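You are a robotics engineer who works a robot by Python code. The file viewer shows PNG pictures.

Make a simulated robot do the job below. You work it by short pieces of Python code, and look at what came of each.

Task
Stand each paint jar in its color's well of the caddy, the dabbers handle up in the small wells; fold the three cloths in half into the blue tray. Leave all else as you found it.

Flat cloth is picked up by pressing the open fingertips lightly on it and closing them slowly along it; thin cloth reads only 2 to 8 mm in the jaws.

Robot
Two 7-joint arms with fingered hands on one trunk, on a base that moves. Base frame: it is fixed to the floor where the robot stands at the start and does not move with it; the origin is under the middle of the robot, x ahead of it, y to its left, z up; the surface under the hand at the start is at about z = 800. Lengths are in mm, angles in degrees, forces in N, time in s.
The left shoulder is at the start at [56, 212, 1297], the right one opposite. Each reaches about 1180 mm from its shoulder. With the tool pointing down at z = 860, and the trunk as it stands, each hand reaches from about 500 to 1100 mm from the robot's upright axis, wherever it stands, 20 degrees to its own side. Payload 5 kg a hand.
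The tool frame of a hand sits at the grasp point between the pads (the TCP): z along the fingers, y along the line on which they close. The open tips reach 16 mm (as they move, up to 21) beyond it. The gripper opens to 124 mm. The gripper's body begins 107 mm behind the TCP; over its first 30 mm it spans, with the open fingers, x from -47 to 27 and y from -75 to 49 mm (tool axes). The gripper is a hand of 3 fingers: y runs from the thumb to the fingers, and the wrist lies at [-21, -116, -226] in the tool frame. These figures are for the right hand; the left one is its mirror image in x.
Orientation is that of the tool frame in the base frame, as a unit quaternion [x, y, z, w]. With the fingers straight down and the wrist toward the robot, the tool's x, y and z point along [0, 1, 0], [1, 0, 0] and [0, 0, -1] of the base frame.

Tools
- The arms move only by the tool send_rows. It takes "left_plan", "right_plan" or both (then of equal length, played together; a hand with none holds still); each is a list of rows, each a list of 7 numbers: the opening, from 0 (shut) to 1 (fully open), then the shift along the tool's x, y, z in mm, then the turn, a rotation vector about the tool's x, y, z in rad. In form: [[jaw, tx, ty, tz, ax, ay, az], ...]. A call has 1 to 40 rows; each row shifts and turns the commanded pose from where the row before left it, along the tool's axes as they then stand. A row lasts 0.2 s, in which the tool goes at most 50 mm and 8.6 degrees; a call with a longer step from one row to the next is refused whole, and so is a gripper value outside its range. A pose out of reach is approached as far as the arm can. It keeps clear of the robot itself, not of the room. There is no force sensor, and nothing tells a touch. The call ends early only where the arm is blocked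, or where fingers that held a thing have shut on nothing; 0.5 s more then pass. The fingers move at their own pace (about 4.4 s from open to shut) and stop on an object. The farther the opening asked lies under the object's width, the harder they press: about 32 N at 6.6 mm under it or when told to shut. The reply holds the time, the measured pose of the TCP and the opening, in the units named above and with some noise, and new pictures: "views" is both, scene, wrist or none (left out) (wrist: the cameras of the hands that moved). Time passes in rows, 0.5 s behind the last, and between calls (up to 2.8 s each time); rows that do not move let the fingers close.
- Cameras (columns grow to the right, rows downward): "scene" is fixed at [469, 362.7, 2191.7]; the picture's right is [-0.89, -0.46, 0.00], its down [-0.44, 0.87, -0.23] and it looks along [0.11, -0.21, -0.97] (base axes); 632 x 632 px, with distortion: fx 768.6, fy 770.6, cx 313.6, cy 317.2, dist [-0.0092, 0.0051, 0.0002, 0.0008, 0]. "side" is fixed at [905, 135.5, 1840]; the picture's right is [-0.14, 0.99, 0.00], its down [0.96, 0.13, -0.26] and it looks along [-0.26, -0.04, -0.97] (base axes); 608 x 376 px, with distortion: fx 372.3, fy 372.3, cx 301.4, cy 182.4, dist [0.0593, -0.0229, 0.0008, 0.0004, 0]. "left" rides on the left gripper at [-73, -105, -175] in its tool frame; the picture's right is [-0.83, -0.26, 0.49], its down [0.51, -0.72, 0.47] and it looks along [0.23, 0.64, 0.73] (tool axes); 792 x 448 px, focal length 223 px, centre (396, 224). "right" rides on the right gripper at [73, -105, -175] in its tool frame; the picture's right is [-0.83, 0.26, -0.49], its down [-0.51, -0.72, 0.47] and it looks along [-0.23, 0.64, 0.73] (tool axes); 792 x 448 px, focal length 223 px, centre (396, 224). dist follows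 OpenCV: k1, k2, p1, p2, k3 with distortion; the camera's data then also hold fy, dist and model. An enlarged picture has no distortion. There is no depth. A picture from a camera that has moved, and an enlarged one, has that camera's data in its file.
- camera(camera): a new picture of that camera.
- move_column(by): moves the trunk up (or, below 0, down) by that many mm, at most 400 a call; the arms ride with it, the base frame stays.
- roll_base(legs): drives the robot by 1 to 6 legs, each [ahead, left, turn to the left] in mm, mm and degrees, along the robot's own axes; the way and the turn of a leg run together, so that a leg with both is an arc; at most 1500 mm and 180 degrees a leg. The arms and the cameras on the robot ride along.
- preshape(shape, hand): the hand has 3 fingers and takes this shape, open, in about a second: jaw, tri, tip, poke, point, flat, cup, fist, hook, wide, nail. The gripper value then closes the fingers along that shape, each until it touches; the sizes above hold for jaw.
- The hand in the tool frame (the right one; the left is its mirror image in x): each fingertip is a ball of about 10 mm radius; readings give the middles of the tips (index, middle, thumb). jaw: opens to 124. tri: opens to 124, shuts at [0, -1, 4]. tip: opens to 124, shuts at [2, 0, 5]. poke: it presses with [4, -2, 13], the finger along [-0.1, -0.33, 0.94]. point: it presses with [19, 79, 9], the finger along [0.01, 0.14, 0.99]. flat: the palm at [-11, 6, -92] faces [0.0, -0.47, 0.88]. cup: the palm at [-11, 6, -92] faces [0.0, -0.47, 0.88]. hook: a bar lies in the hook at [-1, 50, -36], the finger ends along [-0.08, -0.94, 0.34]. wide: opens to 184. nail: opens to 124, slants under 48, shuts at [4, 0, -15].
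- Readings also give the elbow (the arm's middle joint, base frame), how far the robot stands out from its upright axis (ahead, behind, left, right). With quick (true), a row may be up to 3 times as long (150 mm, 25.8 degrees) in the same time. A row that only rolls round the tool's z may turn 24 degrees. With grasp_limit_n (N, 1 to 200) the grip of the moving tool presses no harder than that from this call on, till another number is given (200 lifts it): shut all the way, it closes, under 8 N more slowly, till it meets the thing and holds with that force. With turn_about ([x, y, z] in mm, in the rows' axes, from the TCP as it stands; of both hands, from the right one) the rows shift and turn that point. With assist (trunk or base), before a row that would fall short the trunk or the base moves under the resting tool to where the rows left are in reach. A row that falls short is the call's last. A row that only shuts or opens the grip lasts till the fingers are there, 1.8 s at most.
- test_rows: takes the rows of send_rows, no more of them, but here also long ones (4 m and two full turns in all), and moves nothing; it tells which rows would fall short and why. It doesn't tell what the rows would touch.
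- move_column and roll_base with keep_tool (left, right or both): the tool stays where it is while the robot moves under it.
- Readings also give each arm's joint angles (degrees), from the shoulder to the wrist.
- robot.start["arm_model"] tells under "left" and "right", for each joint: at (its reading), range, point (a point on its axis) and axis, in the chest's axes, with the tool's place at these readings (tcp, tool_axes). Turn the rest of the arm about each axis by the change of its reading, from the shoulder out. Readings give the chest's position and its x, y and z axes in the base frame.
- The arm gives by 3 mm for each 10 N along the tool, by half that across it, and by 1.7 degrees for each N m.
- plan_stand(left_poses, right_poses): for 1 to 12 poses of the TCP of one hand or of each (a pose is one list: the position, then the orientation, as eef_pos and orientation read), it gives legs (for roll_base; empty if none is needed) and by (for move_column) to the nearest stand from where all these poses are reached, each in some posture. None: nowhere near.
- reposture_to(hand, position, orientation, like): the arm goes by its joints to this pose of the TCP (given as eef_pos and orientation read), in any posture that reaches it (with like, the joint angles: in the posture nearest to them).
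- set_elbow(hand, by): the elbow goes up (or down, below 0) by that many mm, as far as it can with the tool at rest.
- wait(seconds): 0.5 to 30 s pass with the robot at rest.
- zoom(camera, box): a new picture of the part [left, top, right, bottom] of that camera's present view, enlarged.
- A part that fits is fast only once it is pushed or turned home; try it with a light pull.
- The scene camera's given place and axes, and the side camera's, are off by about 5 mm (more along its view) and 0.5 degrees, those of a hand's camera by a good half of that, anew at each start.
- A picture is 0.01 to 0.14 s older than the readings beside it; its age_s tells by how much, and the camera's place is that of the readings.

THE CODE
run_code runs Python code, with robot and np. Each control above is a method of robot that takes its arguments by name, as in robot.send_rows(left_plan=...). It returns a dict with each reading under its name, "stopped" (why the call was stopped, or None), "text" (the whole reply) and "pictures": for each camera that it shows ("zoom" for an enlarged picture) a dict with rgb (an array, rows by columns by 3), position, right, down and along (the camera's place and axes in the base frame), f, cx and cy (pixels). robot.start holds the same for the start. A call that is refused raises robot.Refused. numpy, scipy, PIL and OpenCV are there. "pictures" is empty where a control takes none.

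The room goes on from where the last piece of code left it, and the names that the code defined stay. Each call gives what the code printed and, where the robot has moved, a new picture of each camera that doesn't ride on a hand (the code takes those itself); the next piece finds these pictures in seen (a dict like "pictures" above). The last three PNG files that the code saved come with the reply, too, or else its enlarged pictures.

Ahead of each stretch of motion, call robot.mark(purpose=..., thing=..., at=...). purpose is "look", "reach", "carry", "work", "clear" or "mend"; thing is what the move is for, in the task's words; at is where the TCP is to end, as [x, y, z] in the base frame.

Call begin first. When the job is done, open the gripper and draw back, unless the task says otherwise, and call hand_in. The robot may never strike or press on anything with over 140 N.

Request:
begin()

```text
The code runs in /workdir/runs/start0.
t: 0.0
left_eef_pos: [673.9, 174.2, 998.2]
left_orientation: [0.706, 0.708, 0.0, -0.004]
left_width: 123.6
left_shape: jaw
left_fingertips: [[-8.6, 70.3, 4.6], [16.2, 71.6, 5.2], [1.4, -72.5, 1.8]]
left_joint angles: [65.0, 44.1, -42.7, 122.1, 35.8, -93.4, 51.5]
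left_elbow: [322.0, 527.0, 1054.0]
right_eef_pos: [679.3, -309.1, 1013.7]
right_orientation: [0.707, 0.707, 0.005, 0.001]
right_width: 123.8
right_shape: jaw
right_fingertips: [[9.8, 70.6, 4.0], [-15.9, 71.5, 4.7], [0.7, -71.5, 2.5]]
right_joint angles: [60.7, 59.5, -35.6, 119.9, -133.2, 80.7, -135.8]
right_elbow: [242.9, -613.3, 1113.0]
trunk travel left (down, up): [-486.0, 77.0]
robot x, y, heading: [-1.1, -4.5, -0.0]
stands out: [770.0, 260.0, 620.0, 710.0]
chest position: [37.0, 0.1, 1304.7]
chest axes: [[0.9303, 0.0, -0.3668], [0.0, 1.0, 0.0], [0.3668, 0.0, 0.9303]]
at 0 s; pictures: scene, side
```

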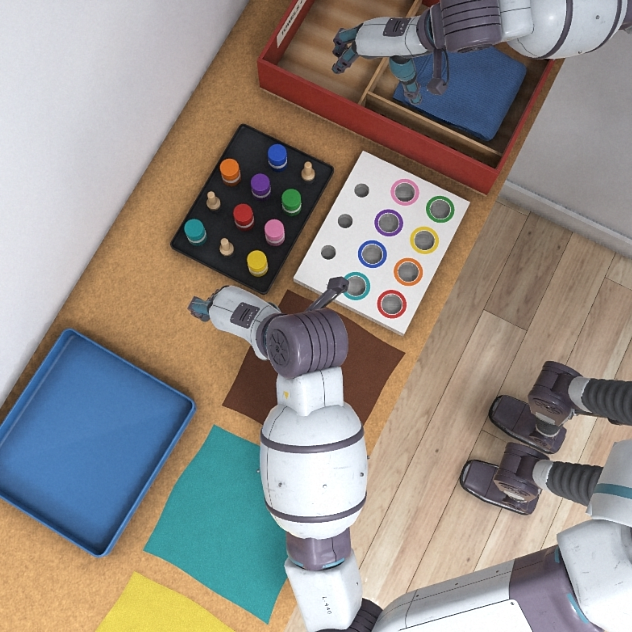

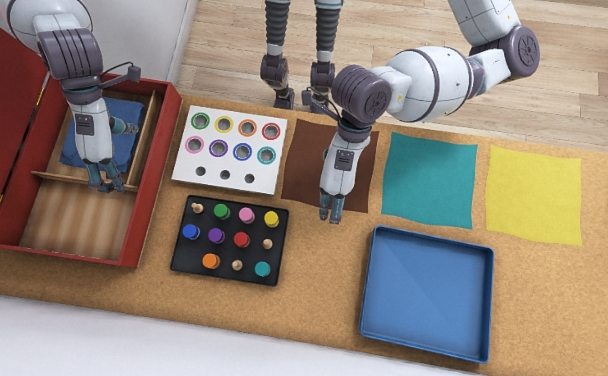

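```python
import numpy as np, cv2
from PIL import Image
print({k:(v if k not in('pictures','text') else None) for k,v in robot.start.items()})
for k,v in robot.start['pictures'].items():
    print(k,{a:b for a,b in v.items() if a!='rgb'})
z1=robot.zoom(camera='scene',box=[160,110,350,300])
z2=robot.zoom(camera='scene',box=[285,145,475,335])
z3=robot.zoom(camera='side',box=[150,90,310,300])
for z in (z1,z2,z3):
    p=z['pictures']['zoom']; print(p['rgb'].shape,{a:b for a,b in p.items() if a!='rgb'})
```

```text
{'stopped': None, 'text': None, 't': 0.0, 'left_eef_pos': [673.9, 174.2, 998.2], 'left_orientation': [0.706, 0.708, 0.0, -0.004], 'left_width': 123.6, 'left_shape': 'jaw', 'left_fingertips': [[-8.6, 70.3, 4.6], [16.2, 71.6, 5.2], [1.4, -72.5, 1.8]], 'left_joint angles': [65.0, 44.1, -42.7, 122.1, 35.8, -93.4, 51.5], 'left_elbow': [322.0, 527.0, 1054.0], 'right_eef_pos': [679.3, -309.1, 1013.7], 'right_orientation': [0.707, 0.707, 0.005, 0.001], 'right_width': 123.8, 'right_shape': 'jaw', 'right_fingertips': [[9.8, 70.6, 4.0], [-15.9, 71.5, 4.7], [0.7, -71.5, 2.5]], 'right_joint angles': [60.7, 59.5, -35.6, 119.9, -133.2, 80.7, -135.8], 'right_elbow': [242.9, -613.3, 1113.0], 'trunk travel left (down, up)': [-486.0, 77.0], 'robot x, y, heading': [-1.1, -4.5, -0.0], 'stands out': [770.0, 260.0, 620.0, 710.0], 'chest position': [37.0, 0.1, 1304.7], 'chest axes': [[0.9303, 0.0, -0.3668], [0.0, 1.0, 0.0], [0.3668, 0.0, 0.9303]], 'pictures': None, 'arm_model': {'left': {'at': [64.98, 44.13, -42.68, 122.1, 35.83, -93.44, 51.5], 'range': [[-66.0, 170.0], [-23.0, 147.0], [-147.0, 147.0], [2.0, 144.0], [-164.0, 164.0], [-115.0, 115.0], [-172.0, 172.0]], 'point': [[20.0, 127.9, 0.0], [20.0, 211.7, 0.0], [113.3, 311.7, -43.6], [357.7, 527.4, -128.5], [431.1, 428.7, -50.2], [515.2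, 193.9, 117.0], [562.0, 194.2, 88.0]], 'axis': [[0.0, -1.0, 0.0], [0.4229, 0.0, 0.9062], [-0.6504, -0.6963, 0.3036], [0.1772, -0.5277, -0.8308], [-0.2801, 0.7822, -0.5566], [-0.4086, -0.6218, -0.6682], [-0.8503, -0.0068, 0.5262]], 'slides': [False, False, False, False, False, False, False], 'tcp': [705.0, 174.2, -51.3], 'tool_axes': [[-0.0052, 1.0, 0.0044], [0.932, 0.0033, 0.3624], [0.3624, 0.006, -0.932]]}, 'right': {'at': [60.72, 59.46, -35.6, 119.95, -133.21, 80.69, -135.79], 'range': [[-66.0, 170.0], [-23.0, 147.0], [-147.0, 147.0], [2.0, 144.0], [-164.0, 164.0], [-115.0, 115.0], [-172.0, 172.0]], 'point': [[20.0, -128.0, 0.0], [20.0, -211.7, 0.0], [83.6, -335.3, -35.7], [262.0, -613.1, -102.2], [361.8, -537.7, -27.3], [512.6, -331.6, 130.7], [559.7, -331.4, 102.4]], 'axis': [[0.0, -1.0, 0.0], [-0.489, 0.0, -0.8723], [0.4432, -0.8613, -0.2485], [-0.3261, -0.4131, 0.8503], [0.5022, 0.6863, 0.5261], [-0.3604, 0.7192, -0.594], [0.8569, 0.0037, -0.5155]], 'slides': [False, False, False, False, False, False, False], 'tcp': [704.3, -309.2, -35.0], 'tool_axes': [[-0.0014, 1.0, 0.0048], [0.9274, -0.0005, 0.3741], [0.3741, 0.005, -0.9274]]}}}
scene {'position': array([ 469. ,  362.7, 2191.7]), 'right': array([-0.8901, -0.4558,  0.    ]), 'down': array([-0.4434,  0.8659, -0.2314]), 'along': array([ 0.1055, -0.206 , -0.9729]), 'f': 768.6, 'cx': 313.6, 'cy': 317.2, 'fy': 770.6, 'dist': array([-0.0092,  0.0051,  0.0002,  0.0008,  0.    ]), 'model': 'radial', 'age_s': 0.05}
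right {'position': array([ 573.4, -236.1, 1188.5]), 'right': array([ 0.2581, -0.8328,  0.4897]), 'down': array([-0.7183, -0.5044, -0.4793]), 'along': array([ 0.6462, -0.228 , -0.7283]), 'f': 222.6, 'cx': 396.0, 'cy': 224.0, 'age_s': 0.03}
left {'position': array([ 571. ,   98.9, 1173.4]), 'right': array([-0.2616, -0.8279, -0.496 ]), 'down': array([-0.7257,  0.5075, -0.4643]), 'along': array([ 0.6362,  0.2385, -0.7336]), 'f': 222.6, 'cx': 396.0, 'cy': 224.0, 'age_s': 0.036}
side {'position': array([ 905. ,  135.5, 1840. ]), 'right': array([-0.1373,  0.9905,  0.    ]), 'down': array([ 0.9561,  0.1325, -0.2613]), 'along': array([-0.2588, -0.0359, -0.9653]), 'f': 372.3, 'cx': 301.4, 'cy': 182.4, 'fy': 372.3, 'dist': array([ 0.0593, -0.0229,  0.0008,  0.0004,  0.    ]), 'model': 'radial', 'age_s': 0.039}
(632, 632, 3) {'position': array([ 469. ,  362.7, 2191.7]), 'right': array([-0.8901, -0.4558,  0.    ]), 'down': array([-0.4434,  0.8659, -0.2314]), 'along': array([ 0.1055, -0.206 , -0.9729]), 'f': 2553.1, 'cx': 511.0, 'cy': 688.2, 'age_s': 0.05}
(632, 632, 3) {'position': array([ 469. ,  362.7, 2191.7]), 'right': array([-0.8901, -0.4558,  0.    ]), 'down': array([-0.4434,  0.8659, -0.2314]), 'along': array([ 0.1055, -0.206 , -0.9729]), 'f': 2555.3, 'cx': 95.2, 'cy': 572.1, 'age_s': 0.05}
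(378, 608, 3) {'position': array([ 905. ,  135.5, 1840. ]), 'right': array([-0.1373,  0.9905,  0.    ]), 'down': array([ 0.9561,  0.1325, -0.2613]), 'along': array([-0.2588, -0.0359, -0.9653]), 'f': 672.6, 'cx': 431.7, 'cy': 166.3, 'age_s': 0.039}
at 0 s; pictures: 002_zoom.png, 003_zoom.png, 004_zoom.png
```

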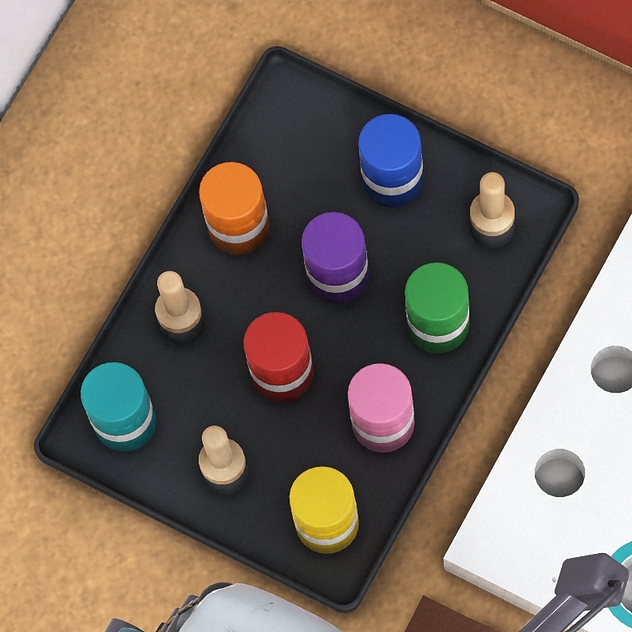

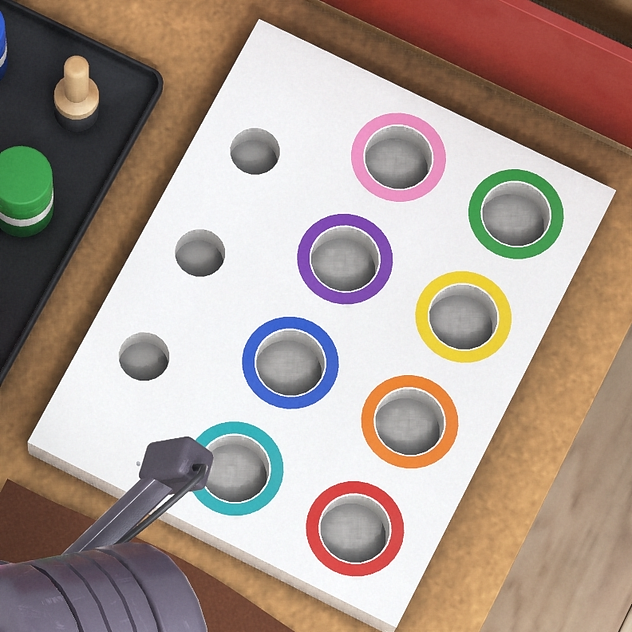

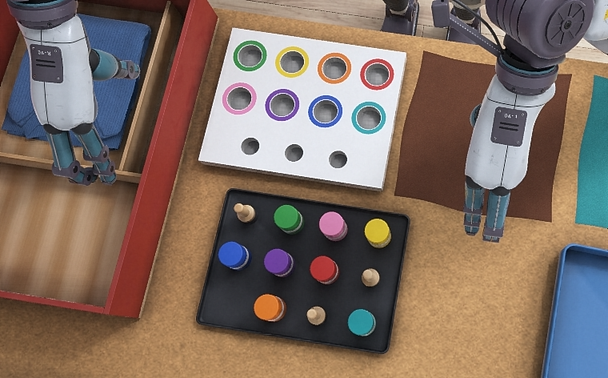

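```python
def save(p,name):
    Image.fromarray(np.asarray(p['rgb']).astype(np.uint8)).save(name)
P0=robot.start['pictures']
ZS_tray=z1['pictures']['zoom']; ZS_cad=z2['pictures']['zoom']
ZD_tray=robot.zoom(camera='side',box=[160,190,300,290])['pictures']['zoom']
ZD_cad=robot.zoom(camera='side',box=[160,100,300,200])['pictures']['zoom']
save(P0['left'],'l0.png'); save(P0['right'],'r0.png')
im=np.vstack([ZD_tray['rgb'],ZD_cad['rgb']]); print(im.shape)
Image.fromarray(im).resize((im.shape[1]*2,im.shape[0]*2),Image.LANCZOS).save('d.png')
for p in (ZD_tray,ZD_cad):print({a:b for a,b in p.items() if a!='rgb'})
```

```text
(756, 608, 3)
{'position': array([ 905. ,  135.5, 1840. ]), 'right': array([-0.1373,  0.9905,  0.    ]), 'down': array([ 0.9561,  0.1325, -0.2613]), 'along': array([-0.2588, -0.0359, -0.9653]), 'f': 1413.2, 'cx': 572.9, 'cy': -28.7, 'age_s': 0.039}
{'position': array([ 905. ,  135.5, 1840. ]), 'right': array([-0.1373,  0.9905,  0.    ]), 'down': array([ 0.9561,  0.1325, -0.2613]), 'along': array([-0.2588, -0.0359, -0.9653]), 'f': 1408.6, 'cx': 572.1, 'cy': 311.0, 'age_s': 0.039}
at 0 s; pictures: l0.png, r0.png, d.png
```

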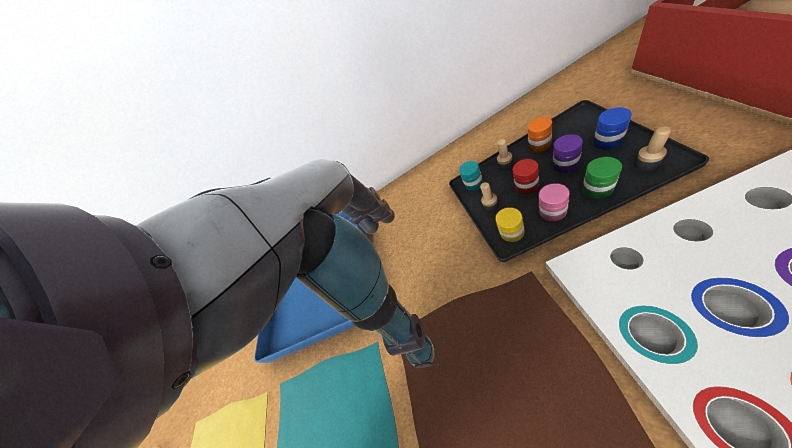

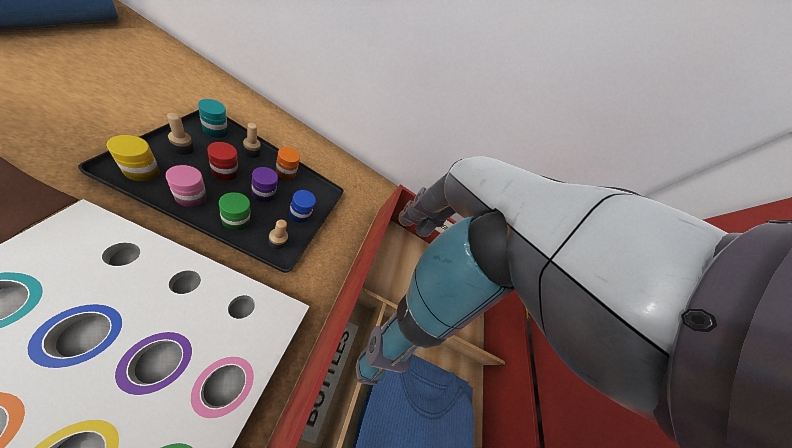

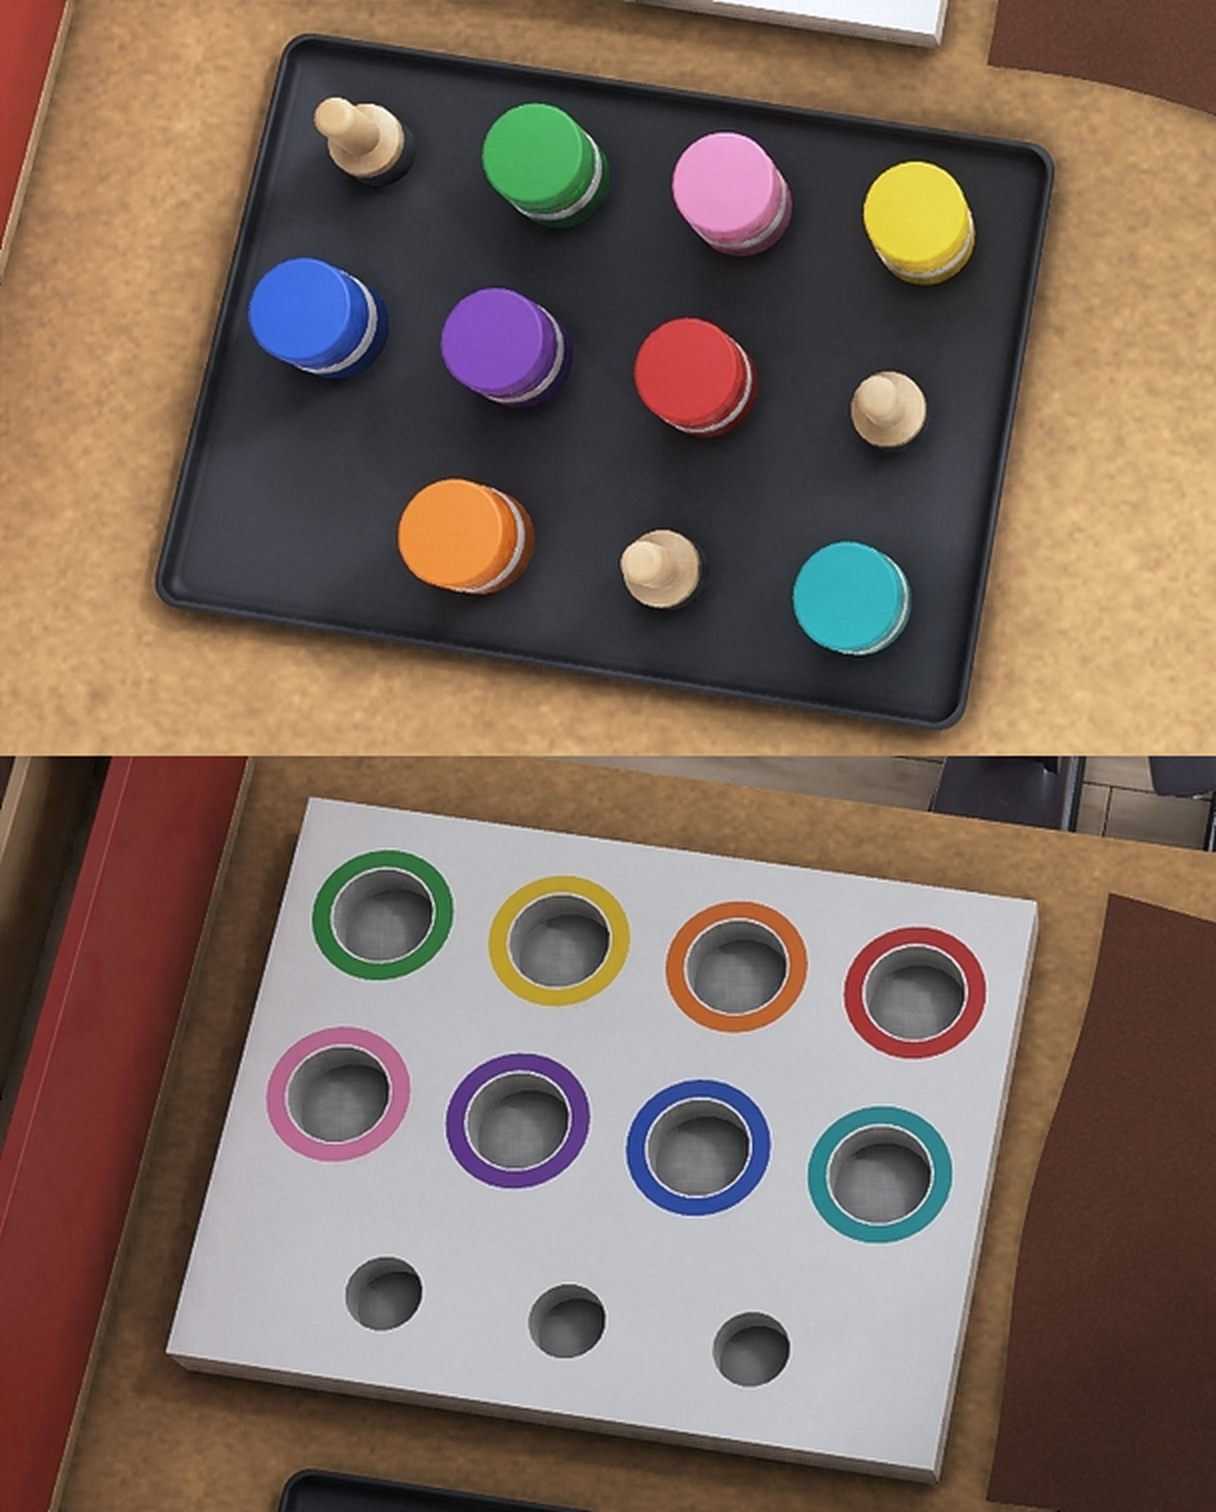

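```python
ZL_tray=robot.zoom(camera='left',box=[440,90,720,270])['pictures']['zoom']
ZR_tray=robot.zoom(camera='right',box=[70,90,350,280])['pictures']['zoom']
ZL_cad=robot.zoom(camera='left',box=[530,140,792,448])['pictures']['zoom']
ZR_cad=robot.zoom(camera='right',box=[0,190,320,448])['pictures']['zoom']
for p in (ZL_tray,ZR_tray,ZL_cad,ZR_cad):print(p['rgb'].shape,{a:b for a,b in p.items() if a!='rgb'})
def up(p,name,s=2):
    im=Image.fromarray(p['rgb']); im.resize((im.width*s,im.height*s),Image.LANCZOS).save(name)
up(ZL_tray,'a.png');up(ZR_tray,'b.png')
Image.fromarray(np.vstack([ZL_cad['rgb'],ZR_cad['rgb']])).save('c.png')
```

```text
(448, 792, 3) {'position': array([ 571. ,   98.9, 1173.4]), 'right': array([-0.2616, -0.8279, -0.496 ]), 'down': array([-0.7257,  0.5075, -0.4643]), 'along': array([ 0.6362,  0.2385, -0.7336]), 'f': 554.0, 'cx': -62.0, 'cy': 333.5, 'age_s': 0.036}
(448, 792, 3) {'position': array([ 573.4, -236.1, 1188.5]), 'right': array([ 0.2581, -0.8328,  0.4897]), 'down': array([-0.7183, -0.5044, -0.4793]), 'along': array([ 0.6462, -0.228 , -0.7283]), 'f': 524.9, 'cx': 834.6, 'cy': 316.0, 'age_s': 0.03}
(448, 792, 3) {'position': array([ 571. ,   98.9, 1173.4]), 'right': array([-0.2616, -0.8279, -0.496 ]), 'down': array([-0.7257,  0.5075, -0.4643]), 'along': array([ 0.6362,  0.2385, -0.7336]), 'f': 323.8, 'cx': 216.0, 'cy': 122.2, 'age_s': 0.036}
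(448, 792, 3) {'position': array([ 573.4, -236.1, 1188.5]), 'right': array([ 0.2581, -0.8328,  0.4897]), 'down': array([-0.7183, -0.5044, -0.4793]), 'along': array([ 0.6462, -0.228 , -0.7283]), 'f': 386.5, 'cx': 687.6, 'cy': 59.0, 'age_s': 0.03}
at 0 s; pictures: a.png, b.png, c.png
```

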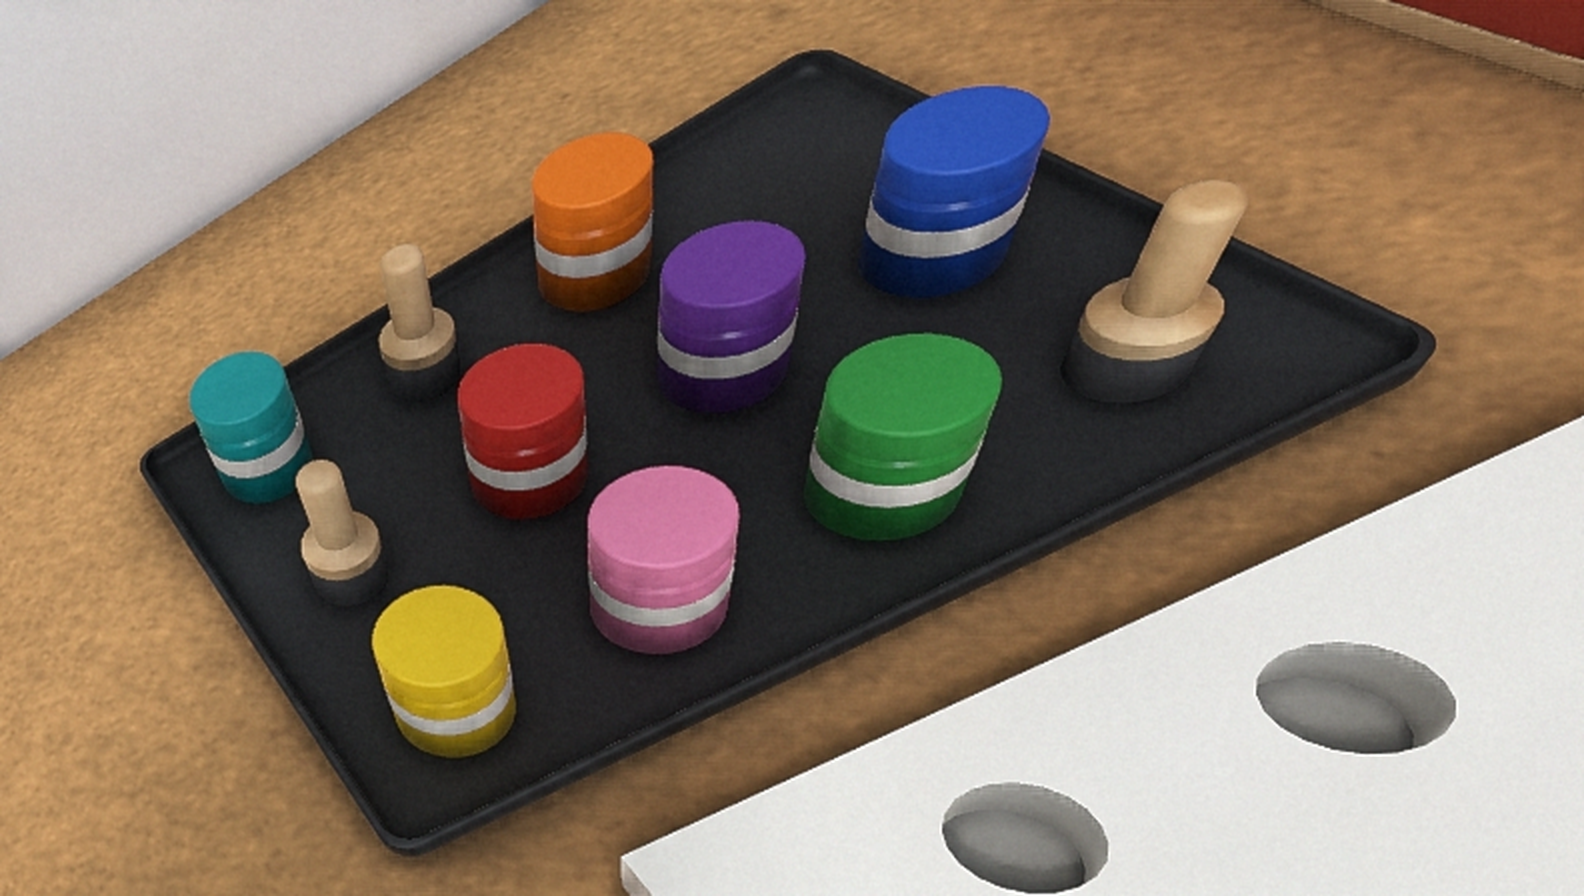

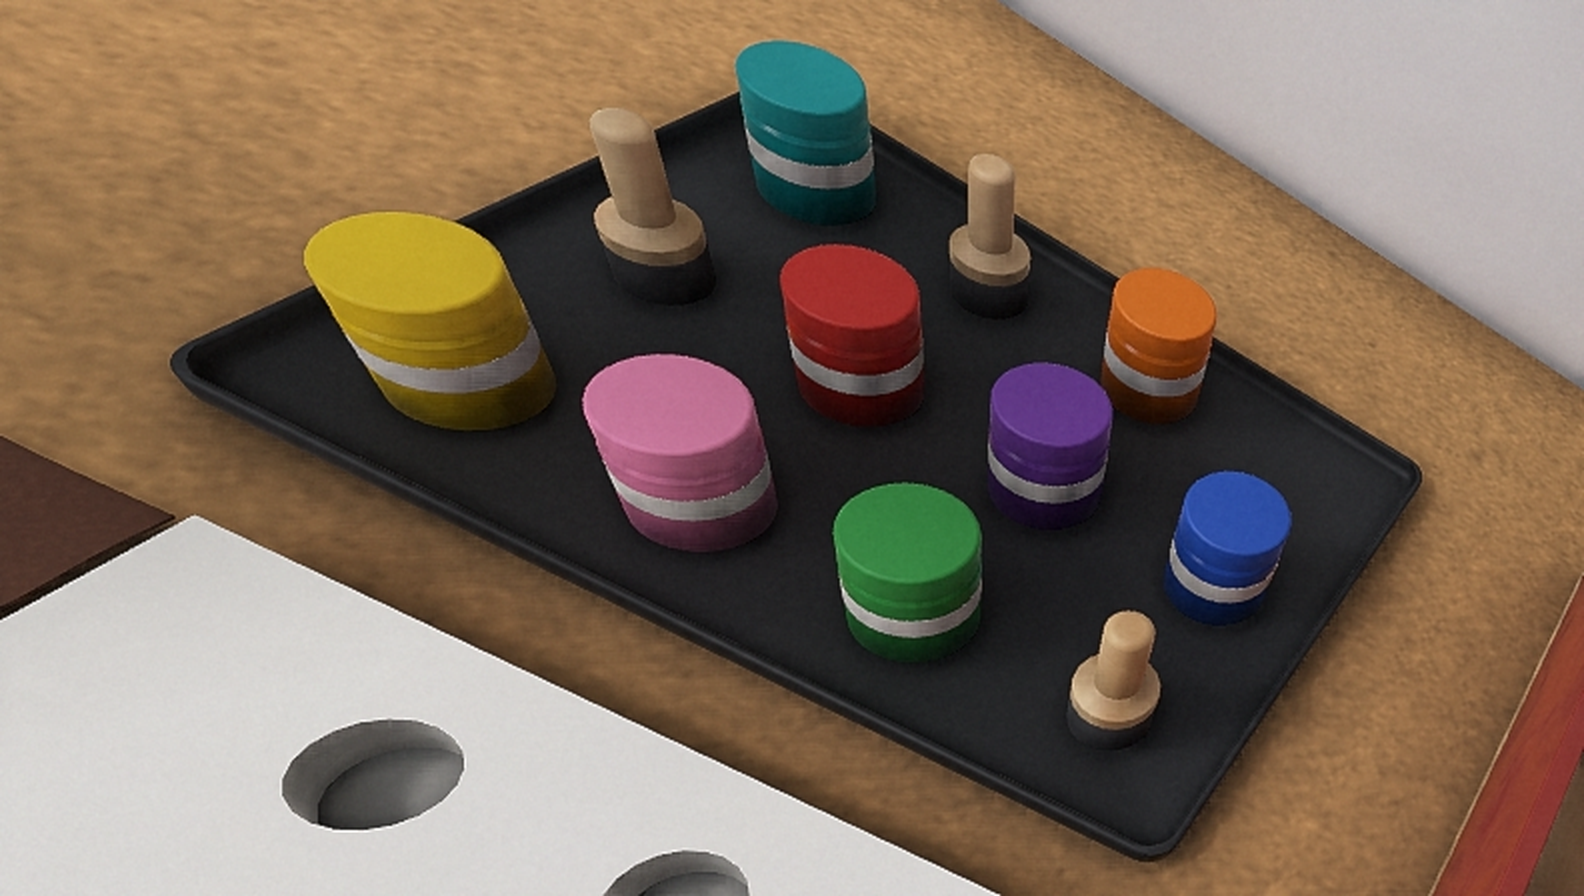

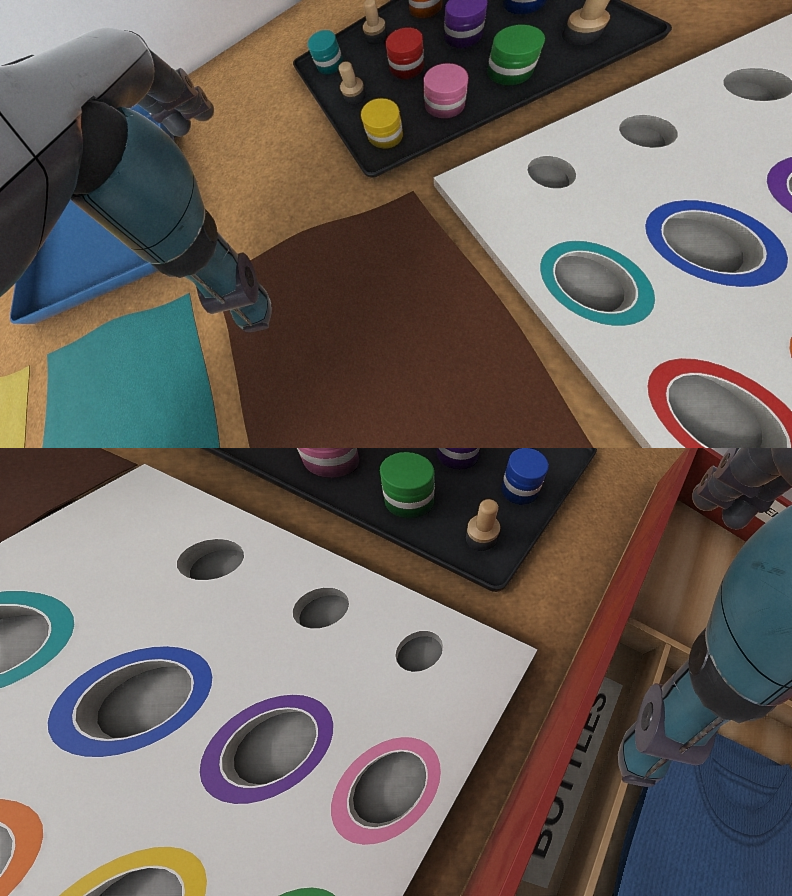

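```python
from scipy.optimize import least_squares
from scipy.spatial.transform import Rotation as Rot
def camR(p): 
    R=np.array([p['right'],p['down'],p['along']],float)
    U,_,V=np.linalg.svd(R); return U@V
def proj(p,X,d=None):
    R=camR(p); C=np.array(p['position'],float)
    if d is not None:
        R=R@Rot.from_rotvec(d[3:]).as_matrix().T; C=C+d[:3]
    Y=(np.atleast_2d(X)-C)@R.T
    x=Y[:,0]/Y[:,2]; y=Y[:,1]/Y[:,2]
    if 'dist' in p:
        k1,k2,p1,p2,k3=p['dist']; r2=x*x+y*y; g=1+k1*r2+k2*r2**2+k3*r2**3
        x,y=x*g+2*p1*x*y+p2*(r2+2*x*x), y*g+p1*(r2+2*y*y)+2*p2*x*y
    return np.c_[p['f']*x+p['cx'],p.get('fy',p['f'])*y+p['cy']]
def ray(p,uv,d=None):
    R=camR(p); C=np.array(p['position'],float)
    if d is not None:
        R=R@Rot.from_rotvec(d[3:]).as_matrix().T; C=C+d[:3]
    uv=np.atleast_2d(np.array(uv,float))
    if 'dist' in p:
        K=np.array([[p['f'],0,p['cx']],[0,p.get('fy',p['f']),p['cy']],[0,0,1]])
        xy=cv2.undistortPoints(uv.reshape(-1,1,2),K,np.array(p['dist'],float)).reshape(-1,2)
    else: xy=(uv-[p['cx'],p['cy']])/p['f']
    return C,np.c_[xy,np.ones(len(xy))]@R
def onz(p,uv,z,d=None):
    C,D=ray(p,uv,d); t=(z-C[2])/D[:,2]; return C+D*t[:,None]
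obs=[]
def add(cam,p,dd,s=1,off=0):
    for k,(u,v) in dd.items(): obs.append((cam,p,k,np.array([u/s,(v-off)/s])))
add('S',ZS_tray,dict(blue=(390,144),orange=(231,191),purple=(333,241),green=(436,291),red=(275,341),pink=(380,393),teal=(113,392),yellow=(322,496),d1=(492,183),d2=(169,281),d3=(215,436)))
add('D',ZD_tray,dict(green=(536,155),pink=(725,185),yellow=(916,214),blue=(301,311),purple=(493,341),red=(688,371),orange=(453,533),teal=(848,596),d1=(334,117),d3=(876,395),d2=(643,562)),2)
add('L',ZL_tray,dict(blue=(965,129),orange=(593,171),purple=(732,264),green=(912,384),red=(522,387),pink=(663,516),teal=(240,388),yellow=(438,636),d1=(1208,202),d2=(402,258),d3=(318,476),ws3=(1025,837),ws2=(1355,697),c_fl=(621,857)),2)
add('R',ZR_tray,dict(teal=(801,77),yellow=(404,261),red=(849,286),pink=(669,404),orange=(1163,303),purple=(1050,405),green=(907,533),blue=(1237,513),d3=(617,125),d2=(990,168),d1=(1129,628),ws3=(373,774),c_fl=(195,516)),2)
add('S',ZS_cad,dict(wpink=(398,157),wgreen=(516,214),wpurple=(345,259),wyellow=(463,316),wblue=(290,363),worange=(409,421),wteal=(235,468),wred=(355,528),ws1=(255,151),ws2=(200,253),ws3=(144,356),c_fr=(260,19),c_nr=(615,190),c_fl=(27,442)))
add('D',ZD_cad,dict(wgreen=(383,915),wyellow=(559,941),worange=(737,966),wred=(915,992),wpink=(338,1094),wpurple=(518,1120),wblue=(698,1147),wteal=(880,1174),ws1=(384,1293),ws2=(567,1321),ws3=(752,1349),c_nr=(309,797),c_nl=(1036,901),c_fr=(166,1352),c_fl=(937,1470)),2,756)
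add('L',ZL_cad,dict(wteal=(596,281),wblue=(714,242),ws1=(757,84)))
add('R',ZR_cad,dict(wblue=(133,700),wpurple=(268,747),wpink=(386,789),ws2=(321,607),ws1=(419,651),c_fr=(537,650)),1,448)
names=sorted({o[2] for o in obs}-{'c_nl'}); cams='SDLR'
def tri(k,ds=None):
    A=np.zeros((3,3));b=np.zeros(3)
    for c,p,kk,uv in obs:
        if kk==k:
            C,D=ray(p,uv,None if ds is None else ds[c]);D=D[0]/np.linalg.norm(D[0]);M=np.eye(3)-np.outer(D,D);A+=M;b+=M@C
    return np.linalg.solve(A,b)
X0=np.array([tri(k) for k in names])
sig={'S':[4,4,6,.007,.007,.007],'D':[4,4,6,.007,.007,.007],'L':[3,3,3,.004,.004,.004],'R':[3,3,3,.004,.004,.004]}
def res(v):
    ds={c:v[6*i:6*i+6] for i,c in enumerate(cams)};X=v[24:].reshape(-1,3);r=[]
    for c,p,k,uv in obs:
        if k in names: r+=list((proj(p,X[names.index(k)],ds[c])[0]-uv)/0.8)
    for c in cams: r+=list(ds[c]/sig[c])
    return np.array(r)
s=least_squares(res,np.r_[np.zeros(24),X0.ravel()],x_scale='jac')
DS={c:s.x[6*i:6*i+6] for i,c in enumerate(cams)};PT=dict(zip(names,s.x[24:].reshape(-1,3)))
np.set_printoptions(precision=2,suppress=True,linewidth=160)
for c in cams: print(c,DS[c][:3],np.degrees(DS[c][3:]))
for k,x0 in zip(names,X0): print(k,PT[k],x0)
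print(np.sqrt(np.mean(s.fun**2)),np.abs(s.fun).max())
```

```text
S [-1.73  2.42  8.16] [-0.    0.38 -0.32]
D [ -3.25  -1.55 -11.87] [-0.04  0.31  0.22]
L [-3.07 -0.67  9.07] [-0.27 -0.19 -0.14]
R [ 5.87  0.19 -8.14] [ 0.04  0.06 -0.02]
blue [ 807.05 -172.32  858.81] [ 814.8  -172.49  849.05]
c_fl [673.43  24.13 825.46] [676.53  27.45 825.85]
c_fr [ 668.87 -264.55  827.05] [ 674.32 -266.38  820.69]
c_nr [ 441.14 -260.87  828.5 ] [ 455.6  -249.68  852.88]
d1 [ 741.59 -171.8   870.85] [ 747.74 -171.56  862.06]
d2 [874.31 -38.04 871.61] [881.07 -35.48 865.99]
d3 [808.93  30.01 871.82] [813.66  33.25 868.8 ]
green [ 742.39 -104.19  858.63] [ 747.72 -102.12  852.24]
orange [ 873.1  -105.37  859.29] [ 880.98 -103.96  851.63]
pink [743.09 -36.66 858.63] [747.64 -33.63 854.87]
purple [ 807.9  -104.86  858.83] [ 814.51 -103.22  851.61]
red [808.63 -37.35 858.95] [814.26 -34.56 853.92]
teal [874.84  29.44 859.08] [880.82  32.6  854.72]
wblue [561.54 -84.24 827.03] [565.05 -81.32 826.63]
wgreen [ 485.63 -222.24  827.47] [ 498.86 -212.39  850.4 ]
worange [487.72 -82.83 828.43] [500.24 -76.16 848.99]
wpink [ 560.2  -222.69  828.69] [ 564.6  -221.33  832.87]
wpurple [ 560.93 -153.46  827.78] [ 565.15 -151.88  831.8 ]
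wred [488.16 -13.71 827.18] [500.42  -8.33 846.84]
ws1 [ 635.6  -189.42  826.47] [ 639.6  -189.23  818.33]
ws2 [ 636.42 -119.87  826.69] [ 640.2  -117.72  822.12]
ws3 [637.29 -50.3  826.56] [640.71 -47.27 825.16]
wteal [562.66 -14.87 826.88] [569.96 -10.19 835.44]
wyellow [ 486.82 -152.8   827.74] [ 499.68 -144.62  849.41]
yellow [743.72  30.97 859.01] [747.6   34.29 857.26]
0.634111856557309 3.0234583424051853
at 0 s; pictures: none, as the robot has not moved
```

```python
def zoom(cam,box): return robot.zoom(camera=cam,box=[float(b) for b in box])['pictures']['zoom']
a=zoom('right',[95,105,227,215]); b=zoom('left',[570,110,702,205]); c=zoom('right',[20,235,200,400])
save(a,'a.png');save(b,'b.png');save(c,'c.png')
for p in (a,b,c):print(p['f'],p['cx'],p['cy'])
```

```text
906.6 1353.1 484.7
1049.7 -735.8 537.6
604.4 1075.2 -29.9
at 0 s; pictures: a.png, b.png, c.png
```

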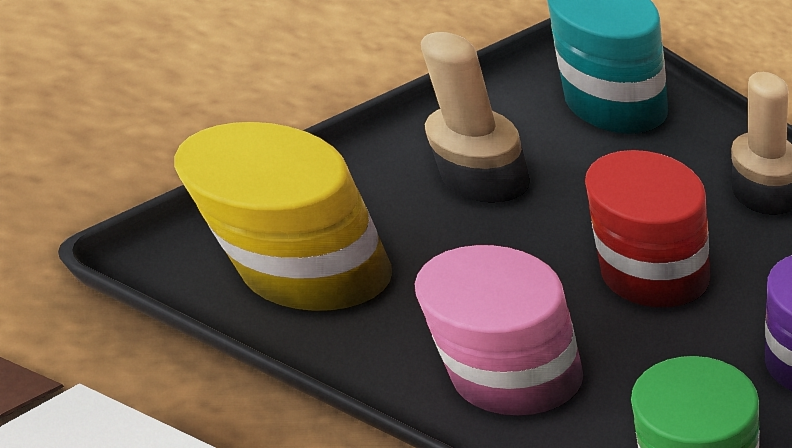

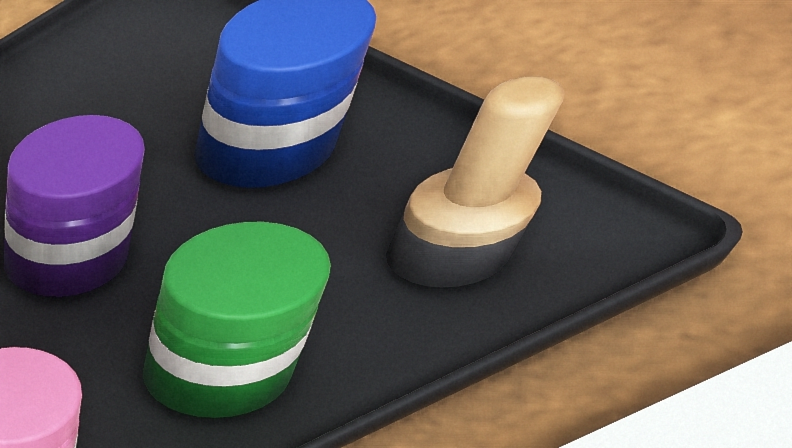

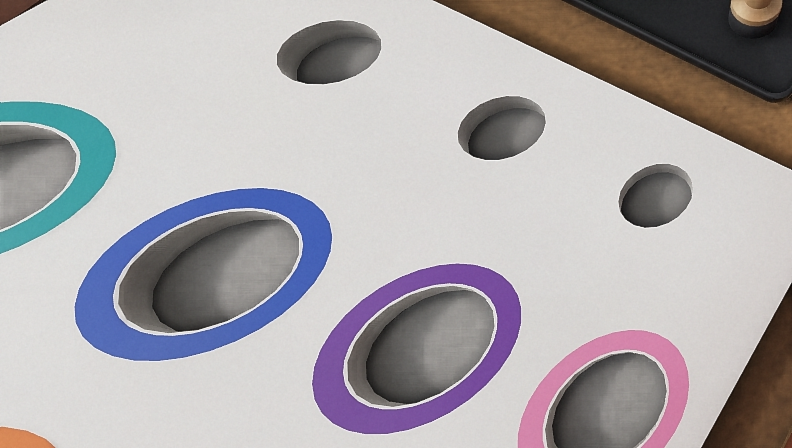

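```python
from scipy.ndimage import map_coordinates, gaussian_filter
COL=['green','yellow','orange','red','pink','purple','blue','teal']
def circ(c,r,ang): return np.c_[c[0]+r*np.cos(ang),c[1]+r*np.sin(ang),np.full(len(ang),c[2])]
def prep(p):
    if '_f' not in p: p['_f']=gaussian_filter(np.asarray(p['rgb'],float),(0.7,0.7,0))
    return p['_f']
def samp(p,uv):
    im=prep(p); sh=uv.shape[:-1]; u=uv.reshape(-1,2)
    return np.stack([map_coordinates(im[:,:,i],[u[:,1]-.5,u[:,0]-.5],order=1,mode='nearest') for i in range(3)],-1).reshape(*sh,3)
def edges(p,d,c,r,ang,wmm,mode,thr=4):
    # search radially (in the circle's plane) +-wmm ; returns image points, angles
    H,W=p['rgb'].shape[:2]; out=[];oa=[]
    u0=proj(p,circ(c,r,ang),d); u1=proj(p,circ(c,r+1,ang),d); ut=proj(p,circ(c,r,ang+.01),d)-u0
    for i in range(len(ang)):
        t=ut[i]/np.linalg.norm(ut[i]); n=np.array([t[1],-t[0]]); sc=n@(u1[i]-u0[i])
        if sc<0:n=-n;sc=-sc
        w=max(wmm*sc,2.5); s=np.arange(-w,w+.01,.25); uv=u0[i]+s[:,None]*n
        if uv.min()<2 or uv[:,0].max()>W-2 or uv[:,1].max()>H-2: continue
        I=(samp(p,uv)+samp(p,uv+t)+samp(p,uv-t))/3
        if mode=='ringout': f=I.min(1)-(I.max(1)-I.min(1))*.5
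        elif mode=='sat_in': f=-(I.max(1)-I.min(1))
        elif mode=='bright_out': f=I.mean(1)
        elif mode=='dark_out': f=-I.mean(1)
        elif mode=='min_out': f=I.min(1)
        elif mode=='min_in': f=-I.min(1)
        g=np.gradient(gaussian_filter(f,2))*4; j=np.argmax(g)
        if j<2 or j>len(g)-3 or g[j]<thr: continue
        dj=(g[j-1]-g[j+1])/(2*(g[j-1]-2*g[j]+g[j+1])-1e-9)
        out.append(u0[i]+(s[j]+dj*.25)*n);oa.append(ang[i])
    return np.array(out).reshape(-1,2),np.array(oa)
def fitcirc(P):
    A=np.c_[2*P[:,:2],np.ones(len(P))];x=np.linalg.lstsq(A,(P[:,:2]**2).sum(1),rcond=None)[0]
    x0=np.r_[x[:2],np.sqrt(x[2]+x[0]**2+x[1]**2)]
    s=least_squares(lambda v:np.hypot(P[:,0]-v[0],P[:,1]-v[1])-v[2],x0,loss='cauchy',f_scale=.2)
    return s.x,np.median(np.abs(s.fun))
ang=np.linspace(0,2*np.pi,72,endpoint=False)
for nm,p,c in (('S',ZS_cad,'S'),('D',ZD_cad,'D'),('L',ZL_cad,'L'),('R',ZR_cad,'R')):
    for k in ['w'+x for x in COL]+['ws1','ws2','ws3']:
        cc=np.r_[PT[k][:2],827.3]
        if k[:2]=='ws': e,_=edges(p,DS[c],cc,14,ang,3,'bright_out')
        else: e,_=edges(p,DS[c],cc,26.5,ang,3,'ringout')
        if len(e)>30:
            f,m=fitcirc(onz(p,e,827.3,DS[c])); s=''
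            if k[:2]!='ws':
                e2,_=edges(p,DS[c],np.r_[f[:2],827.3],18.5,ang,1.5,'bright_out')
                if len(e2)>20: s=fitcirc(onz(p,e2,827.3,DS[c]))
            print(nm,k,len(e),f,round(m,2),s)
```

```text
S wgreen 72 [ 485.61 -222.39   27.2 ] 0.03 (array([ 485.55, -222.21,   19.01]), np.float64(0.04016759178970197))
S wyellow 72 [ 486.4  -152.74   27.2 ] 0.03 (array([ 486.35, -152.57,   19.08]), np.float64(0.04106275587707131))
S worange 72 [487.2  -83.08  27.2 ] 0.03 (array([487.12, -82.91,  19.05]), np.float64(0.051988642111327366))
S wred 72 [487.99 -13.41  27.2 ] 0.03 (array([487.92, -13.26,  19.02]), np.float64(0.04231242940749169))
S wpink 72 [ 560.27 -223.3    27.23] 0.03 (array([ 560.23, -223.13,   19.1 ]), np.float64(0.04184242320821063))
S wpurple 72 [ 561.08 -153.65   27.2 ] 0.03 (array([ 561.02, -153.47,   19.04]), np.float64(0.034502461931971595))
S wblue 72 [561.87 -83.97  27.2 ] 0.03 (array([561.79, -83.83,  19.03]), np.float64(0.032399226489438604))
S wteal 64 [562.67 -14.29  27.2 ] 0.03 (array([562.58, -14.16,  19.05]), np.float64(0.049654134739054))
S ws1 72 [ 635.31 -189.23   14.26] 0.03 
S ws2 72 [ 636.11 -119.55   14.25] 0.03 
S ws3 72 [636.92 -49.9   14.24] 0.04 
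D wgreen 72 [ 485.56 -222.27   27.16] 0.03 (array([ 485.59, -222.07,   18.78]), np.float64(0.041321269471051636))
D wyellow 72 [ 486.52 -152.71   27.14] 0.02 (array([ 486.61, -152.55,   18.96]), np.float64(0.04399154952788997))
D worange 72 [487.49 -83.15  27.16] 0.03 (array([487.57, -83.02,  18.87]), np.float64(0.040415233881184065))
D wred 72 [488.45 -13.56  27.15] 0.03 (array([488.5 , -13.46,  18.82]), np.float64(0.040883455553178294))
D wpink 72 [ 560.21 -223.28   27.19] 0.02 (array([ 560.29, -223.11,   18.95]), np.float64(0.04137457959274826))
D wpurple 72 [ 561.17 -153.73   27.16] 0.02 (array([ 561.22, -153.62,   18.84]), np.float64(0.034401939007539184))
D wblue 72 [562.14 -84.18  27.15] 0.03 (array([562.18, -84.09,  18.85]), np.float64(0.03410947044638135))
D wteal 72 [563.1  -14.61  27.16] 0.03 (array([563.18, -14.52,  18.88]), np.float64(0.0395803592602455))
D ws1 72 [ 635.41 -189.41   14.2 ] 0.04 
D ws2 72 [ 636.36 -119.9    14.21] 0.04 
D ws3 72 [637.35 -50.35  14.22] 0.03 
L wred 38 [488.59 -12.96  27.16] 0.03 (array([488.61, -12.84,  19.12]), np.float64(0.06429592200186995))
L wblue 64 [562.34 -83.6   27.15] 0.04 (array([562.29, -83.46,  19.03]), np.float64(0.09712362589004364))
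L wteal 72 [563.25 -13.93  27.14] 0.04 (array([563.19, -13.84,  19.01]), np.float64(0.09169065532547371))
L ws1 58 [ 635.56 -188.64   14.19] 0.03 
L ws2 72 [ 636.49 -119.15   14.2 ] 0.05 
L ws3 72 [637.45 -49.62  14.18] 0.04 
R wpink 72 [ 560.87 -223.82   27.15] 0.04 (array([ 560.81, -223.79,   19.02]), np.float64(0.09347136131810707))
R wpurple 72 [ 561.76 -154.35   27.12] 0.03 (array([ 561.73, -154.38,   19.06]), np.float64(0.061459102692287715))
R wblue 72 [562.66 -84.87  27.13] 0.03 (array([562.65, -84.96,  19.09]), np.float64(0.054738810200841925))
R ws1 72 [ 635.72 -190.04   14.17] 0.04 
R ws2 72 [ 636.62 -120.58   14.19] 0.04 
R ws3 72 [637.53 -51.1   14.23] 0.04
at 0 s; pictures: none, as the robot has not moved
```

```python
def profile(p,d,c,r,z0=790,z1=885):
    # unwrap a cylinder of radius r about c : rows z, columns angle
    C,_=ray(p,[0,0],d); a0=np.arctan2(C[1]-c[1],C[0]-c[0])
    A=a0+np.radians(np.linspace(-100,100,200)); Z=np.arange(z1,z0,-.125)
    X=np.stack([c[0]+r*np.cos(A)[None]+0*Z[:,None],c[1]+r*np.sin(A)[None]+0*Z[:,None],Z[:,None]+0*A[None]],-1)
    im=samp(p,proj(p,X.reshape(-1,3),d).reshape(len(Z),len(A),2)); im=(255*(im/255)**.6).astype(np.uint8).copy()
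    for z in range(z0,z1,5):
        y=int((z1-z)*8); cv2.line(im,(0,y),(12,y),(255,255,255),1)
        if z%10==0: cv2.putText(im,str(z),(14,y+4),0,.4,(255,255,255),1)
    return im
ims=[profile(a,DS['R'],PT['pink'],17.6),profile(b,DS['L'],PT['green'],17.6),profile(ZS_tray,DS['S'],PT['pink'],17.6),profile(b,DS['L'],PT['d1'],12.8),profile(a,DS['R'],PT['d3'],12.8),profile(b,DS['L'],PT['d1'],6.5)]
Image.fromarray(np.hstack(ims)).save('a.png')
# well wall unwrap
def wall(p,d,c,r,z0=790,z1=835):
    C,_=ray(p,[0,0],d); a0=np.arctan2(C[1]-c[1],C[0]-c[0])+np.pi
    A=a0+np.radians(np.linspace(-100,100,300)); Z=np.arange(z1,z0,-.125)
    X=np.stack([c[0]+r*np.cos(A)[None]+0*Z[:,None],c[1]+r*np.sin(A)[None]+0*Z[:,None],Z[:,None]+0*A[None]],-1)
    im=samp(p,proj(p,X.reshape(-1,3),d).reshape(len(Z),len(A),2)); im=(255*(im/255)**.6).astype(np.uint8).copy()
    for z in range(z0,z1,5):
        y=int((z1-z)*8); cv2.line(im,(0,y),(12,y),(255,0,0),1); cv2.putText(im,str(z),(14,y+4),0,.4,(255,0,0),1)
    return im
Image.fromarray(np.hstack([wall(c_,DS[k],cc,r) for c_,k,cc,r in ((ZR_cad,'R',[562.66,-84.87],19.05),(ZR_cad,'R',[637.53,-51.1],14.2),(ZL_tray,'L',[636.49,-119.15],14.2),(ZL_cad,'L',[563.25,-13.93],19.05))])).save('b.png')
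for nm,p in (('S',ZS_tray),('D',ZD_tray),('L',ZL_tray),('R',ZR_tray)):
    C,_=ray(p,[0,0],DS[nm])
    for k in COL:
        a0=np.arctan2(PT[k][1]-C[1],PT[k][0]-C[0])
        e,_=edges(p,DS[nm],np.r_[PT[k][:2],858.8],17.5,a0+np.linspace(-1.4,1.4,40),2.5,'sat_in')
        print(nm,k,len(e),*fitcirc(onz(p,e,858.8,DS[nm])))
```

```text
S green 40 [ 741.97 -103.98   17.62] 0.022258996849656043
S yellow 40 [743.33  31.41  17.67] 0.01394780577451371
S orange 40 [ 873.58 -105.42   17.63] 0.01491083744186028
S red 40 [808.43 -37.    17.61] 0.0128828282187321
S pink 40 [742.68 -36.33  17.72] 0.0202219269800068
S purple 40 [ 807.79 -104.74   17.57] 0.014230881955503705
S blue 40 [ 807.09 -172.43   17.55] 0.01596890028191389
S teal 40 [874.91  30.02  17.56] 0.022384503864811833
D green 40 [ 741.8  -104.52   17.54] 0.014423579680563847
D yellow 40 [743.6   30.55  17.68] 0.026483281850120832
D orange 40 [ 873.21 -106.11   17.7 ] 0.012318597071377724
D red 40 [808.38 -37.75  17.63] 0.025105907750820222
D pink 40 [742.8  -37.13  17.65] 0.03735751560841649
D purple 40 [ 807.52 -105.3    17.59] 0.020345893834543105
D blue 40 [ 806.63 -172.81   17.59] 0.016444345508846325
D teal 40 [874.89  29.06  17.63] 0.01800401872795554
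L green 40 [ 742.6  -104.08   17.45] 0.025031913885658952
L yellow 40 [744.19  31.41  17.64] 0.025700775445683277
L orange 40 [ 873.94 -105.53   17.35] 0.056373507364028796
L red 40 [809.16 -37.06  17.56] 0.02698030063646506
L pink 40 [743.45 -36.37  17.66] 0.02122971771641602
L purple 40 [ 808.36 -104.82   17.44] 0.030794881390255213
L blue 40 [ 807.15 -171.79   17.52] 0.06103121014319335
L teal 40 [875.27  29.94  16.87] 0.02785113191073485
R green 40 [ 742.57 -104.6    17.49] 0.01565334915381733
R yellow 40 [744.22  30.75  17.44] 0.038485489761983516
R orange 40 [ 874.57 -105.73   17.22] 0.053173428801191136
R red 40 [809.36 -37.46  17.44] 0.03110320328071481
R pink 40 [743.5  -36.85  17.52] 0.019100283609539304
R purple 40 [ 808.63 -105.03   17.28] 0.08083853926012807
R blue 40 [ 807.72 -172.93   17.43] 0.04050752751002307
R teal 40 [875.8   29.58  16.9 ] 0.03284549321315744
at 0 s; pictures: a.png, b.png
```

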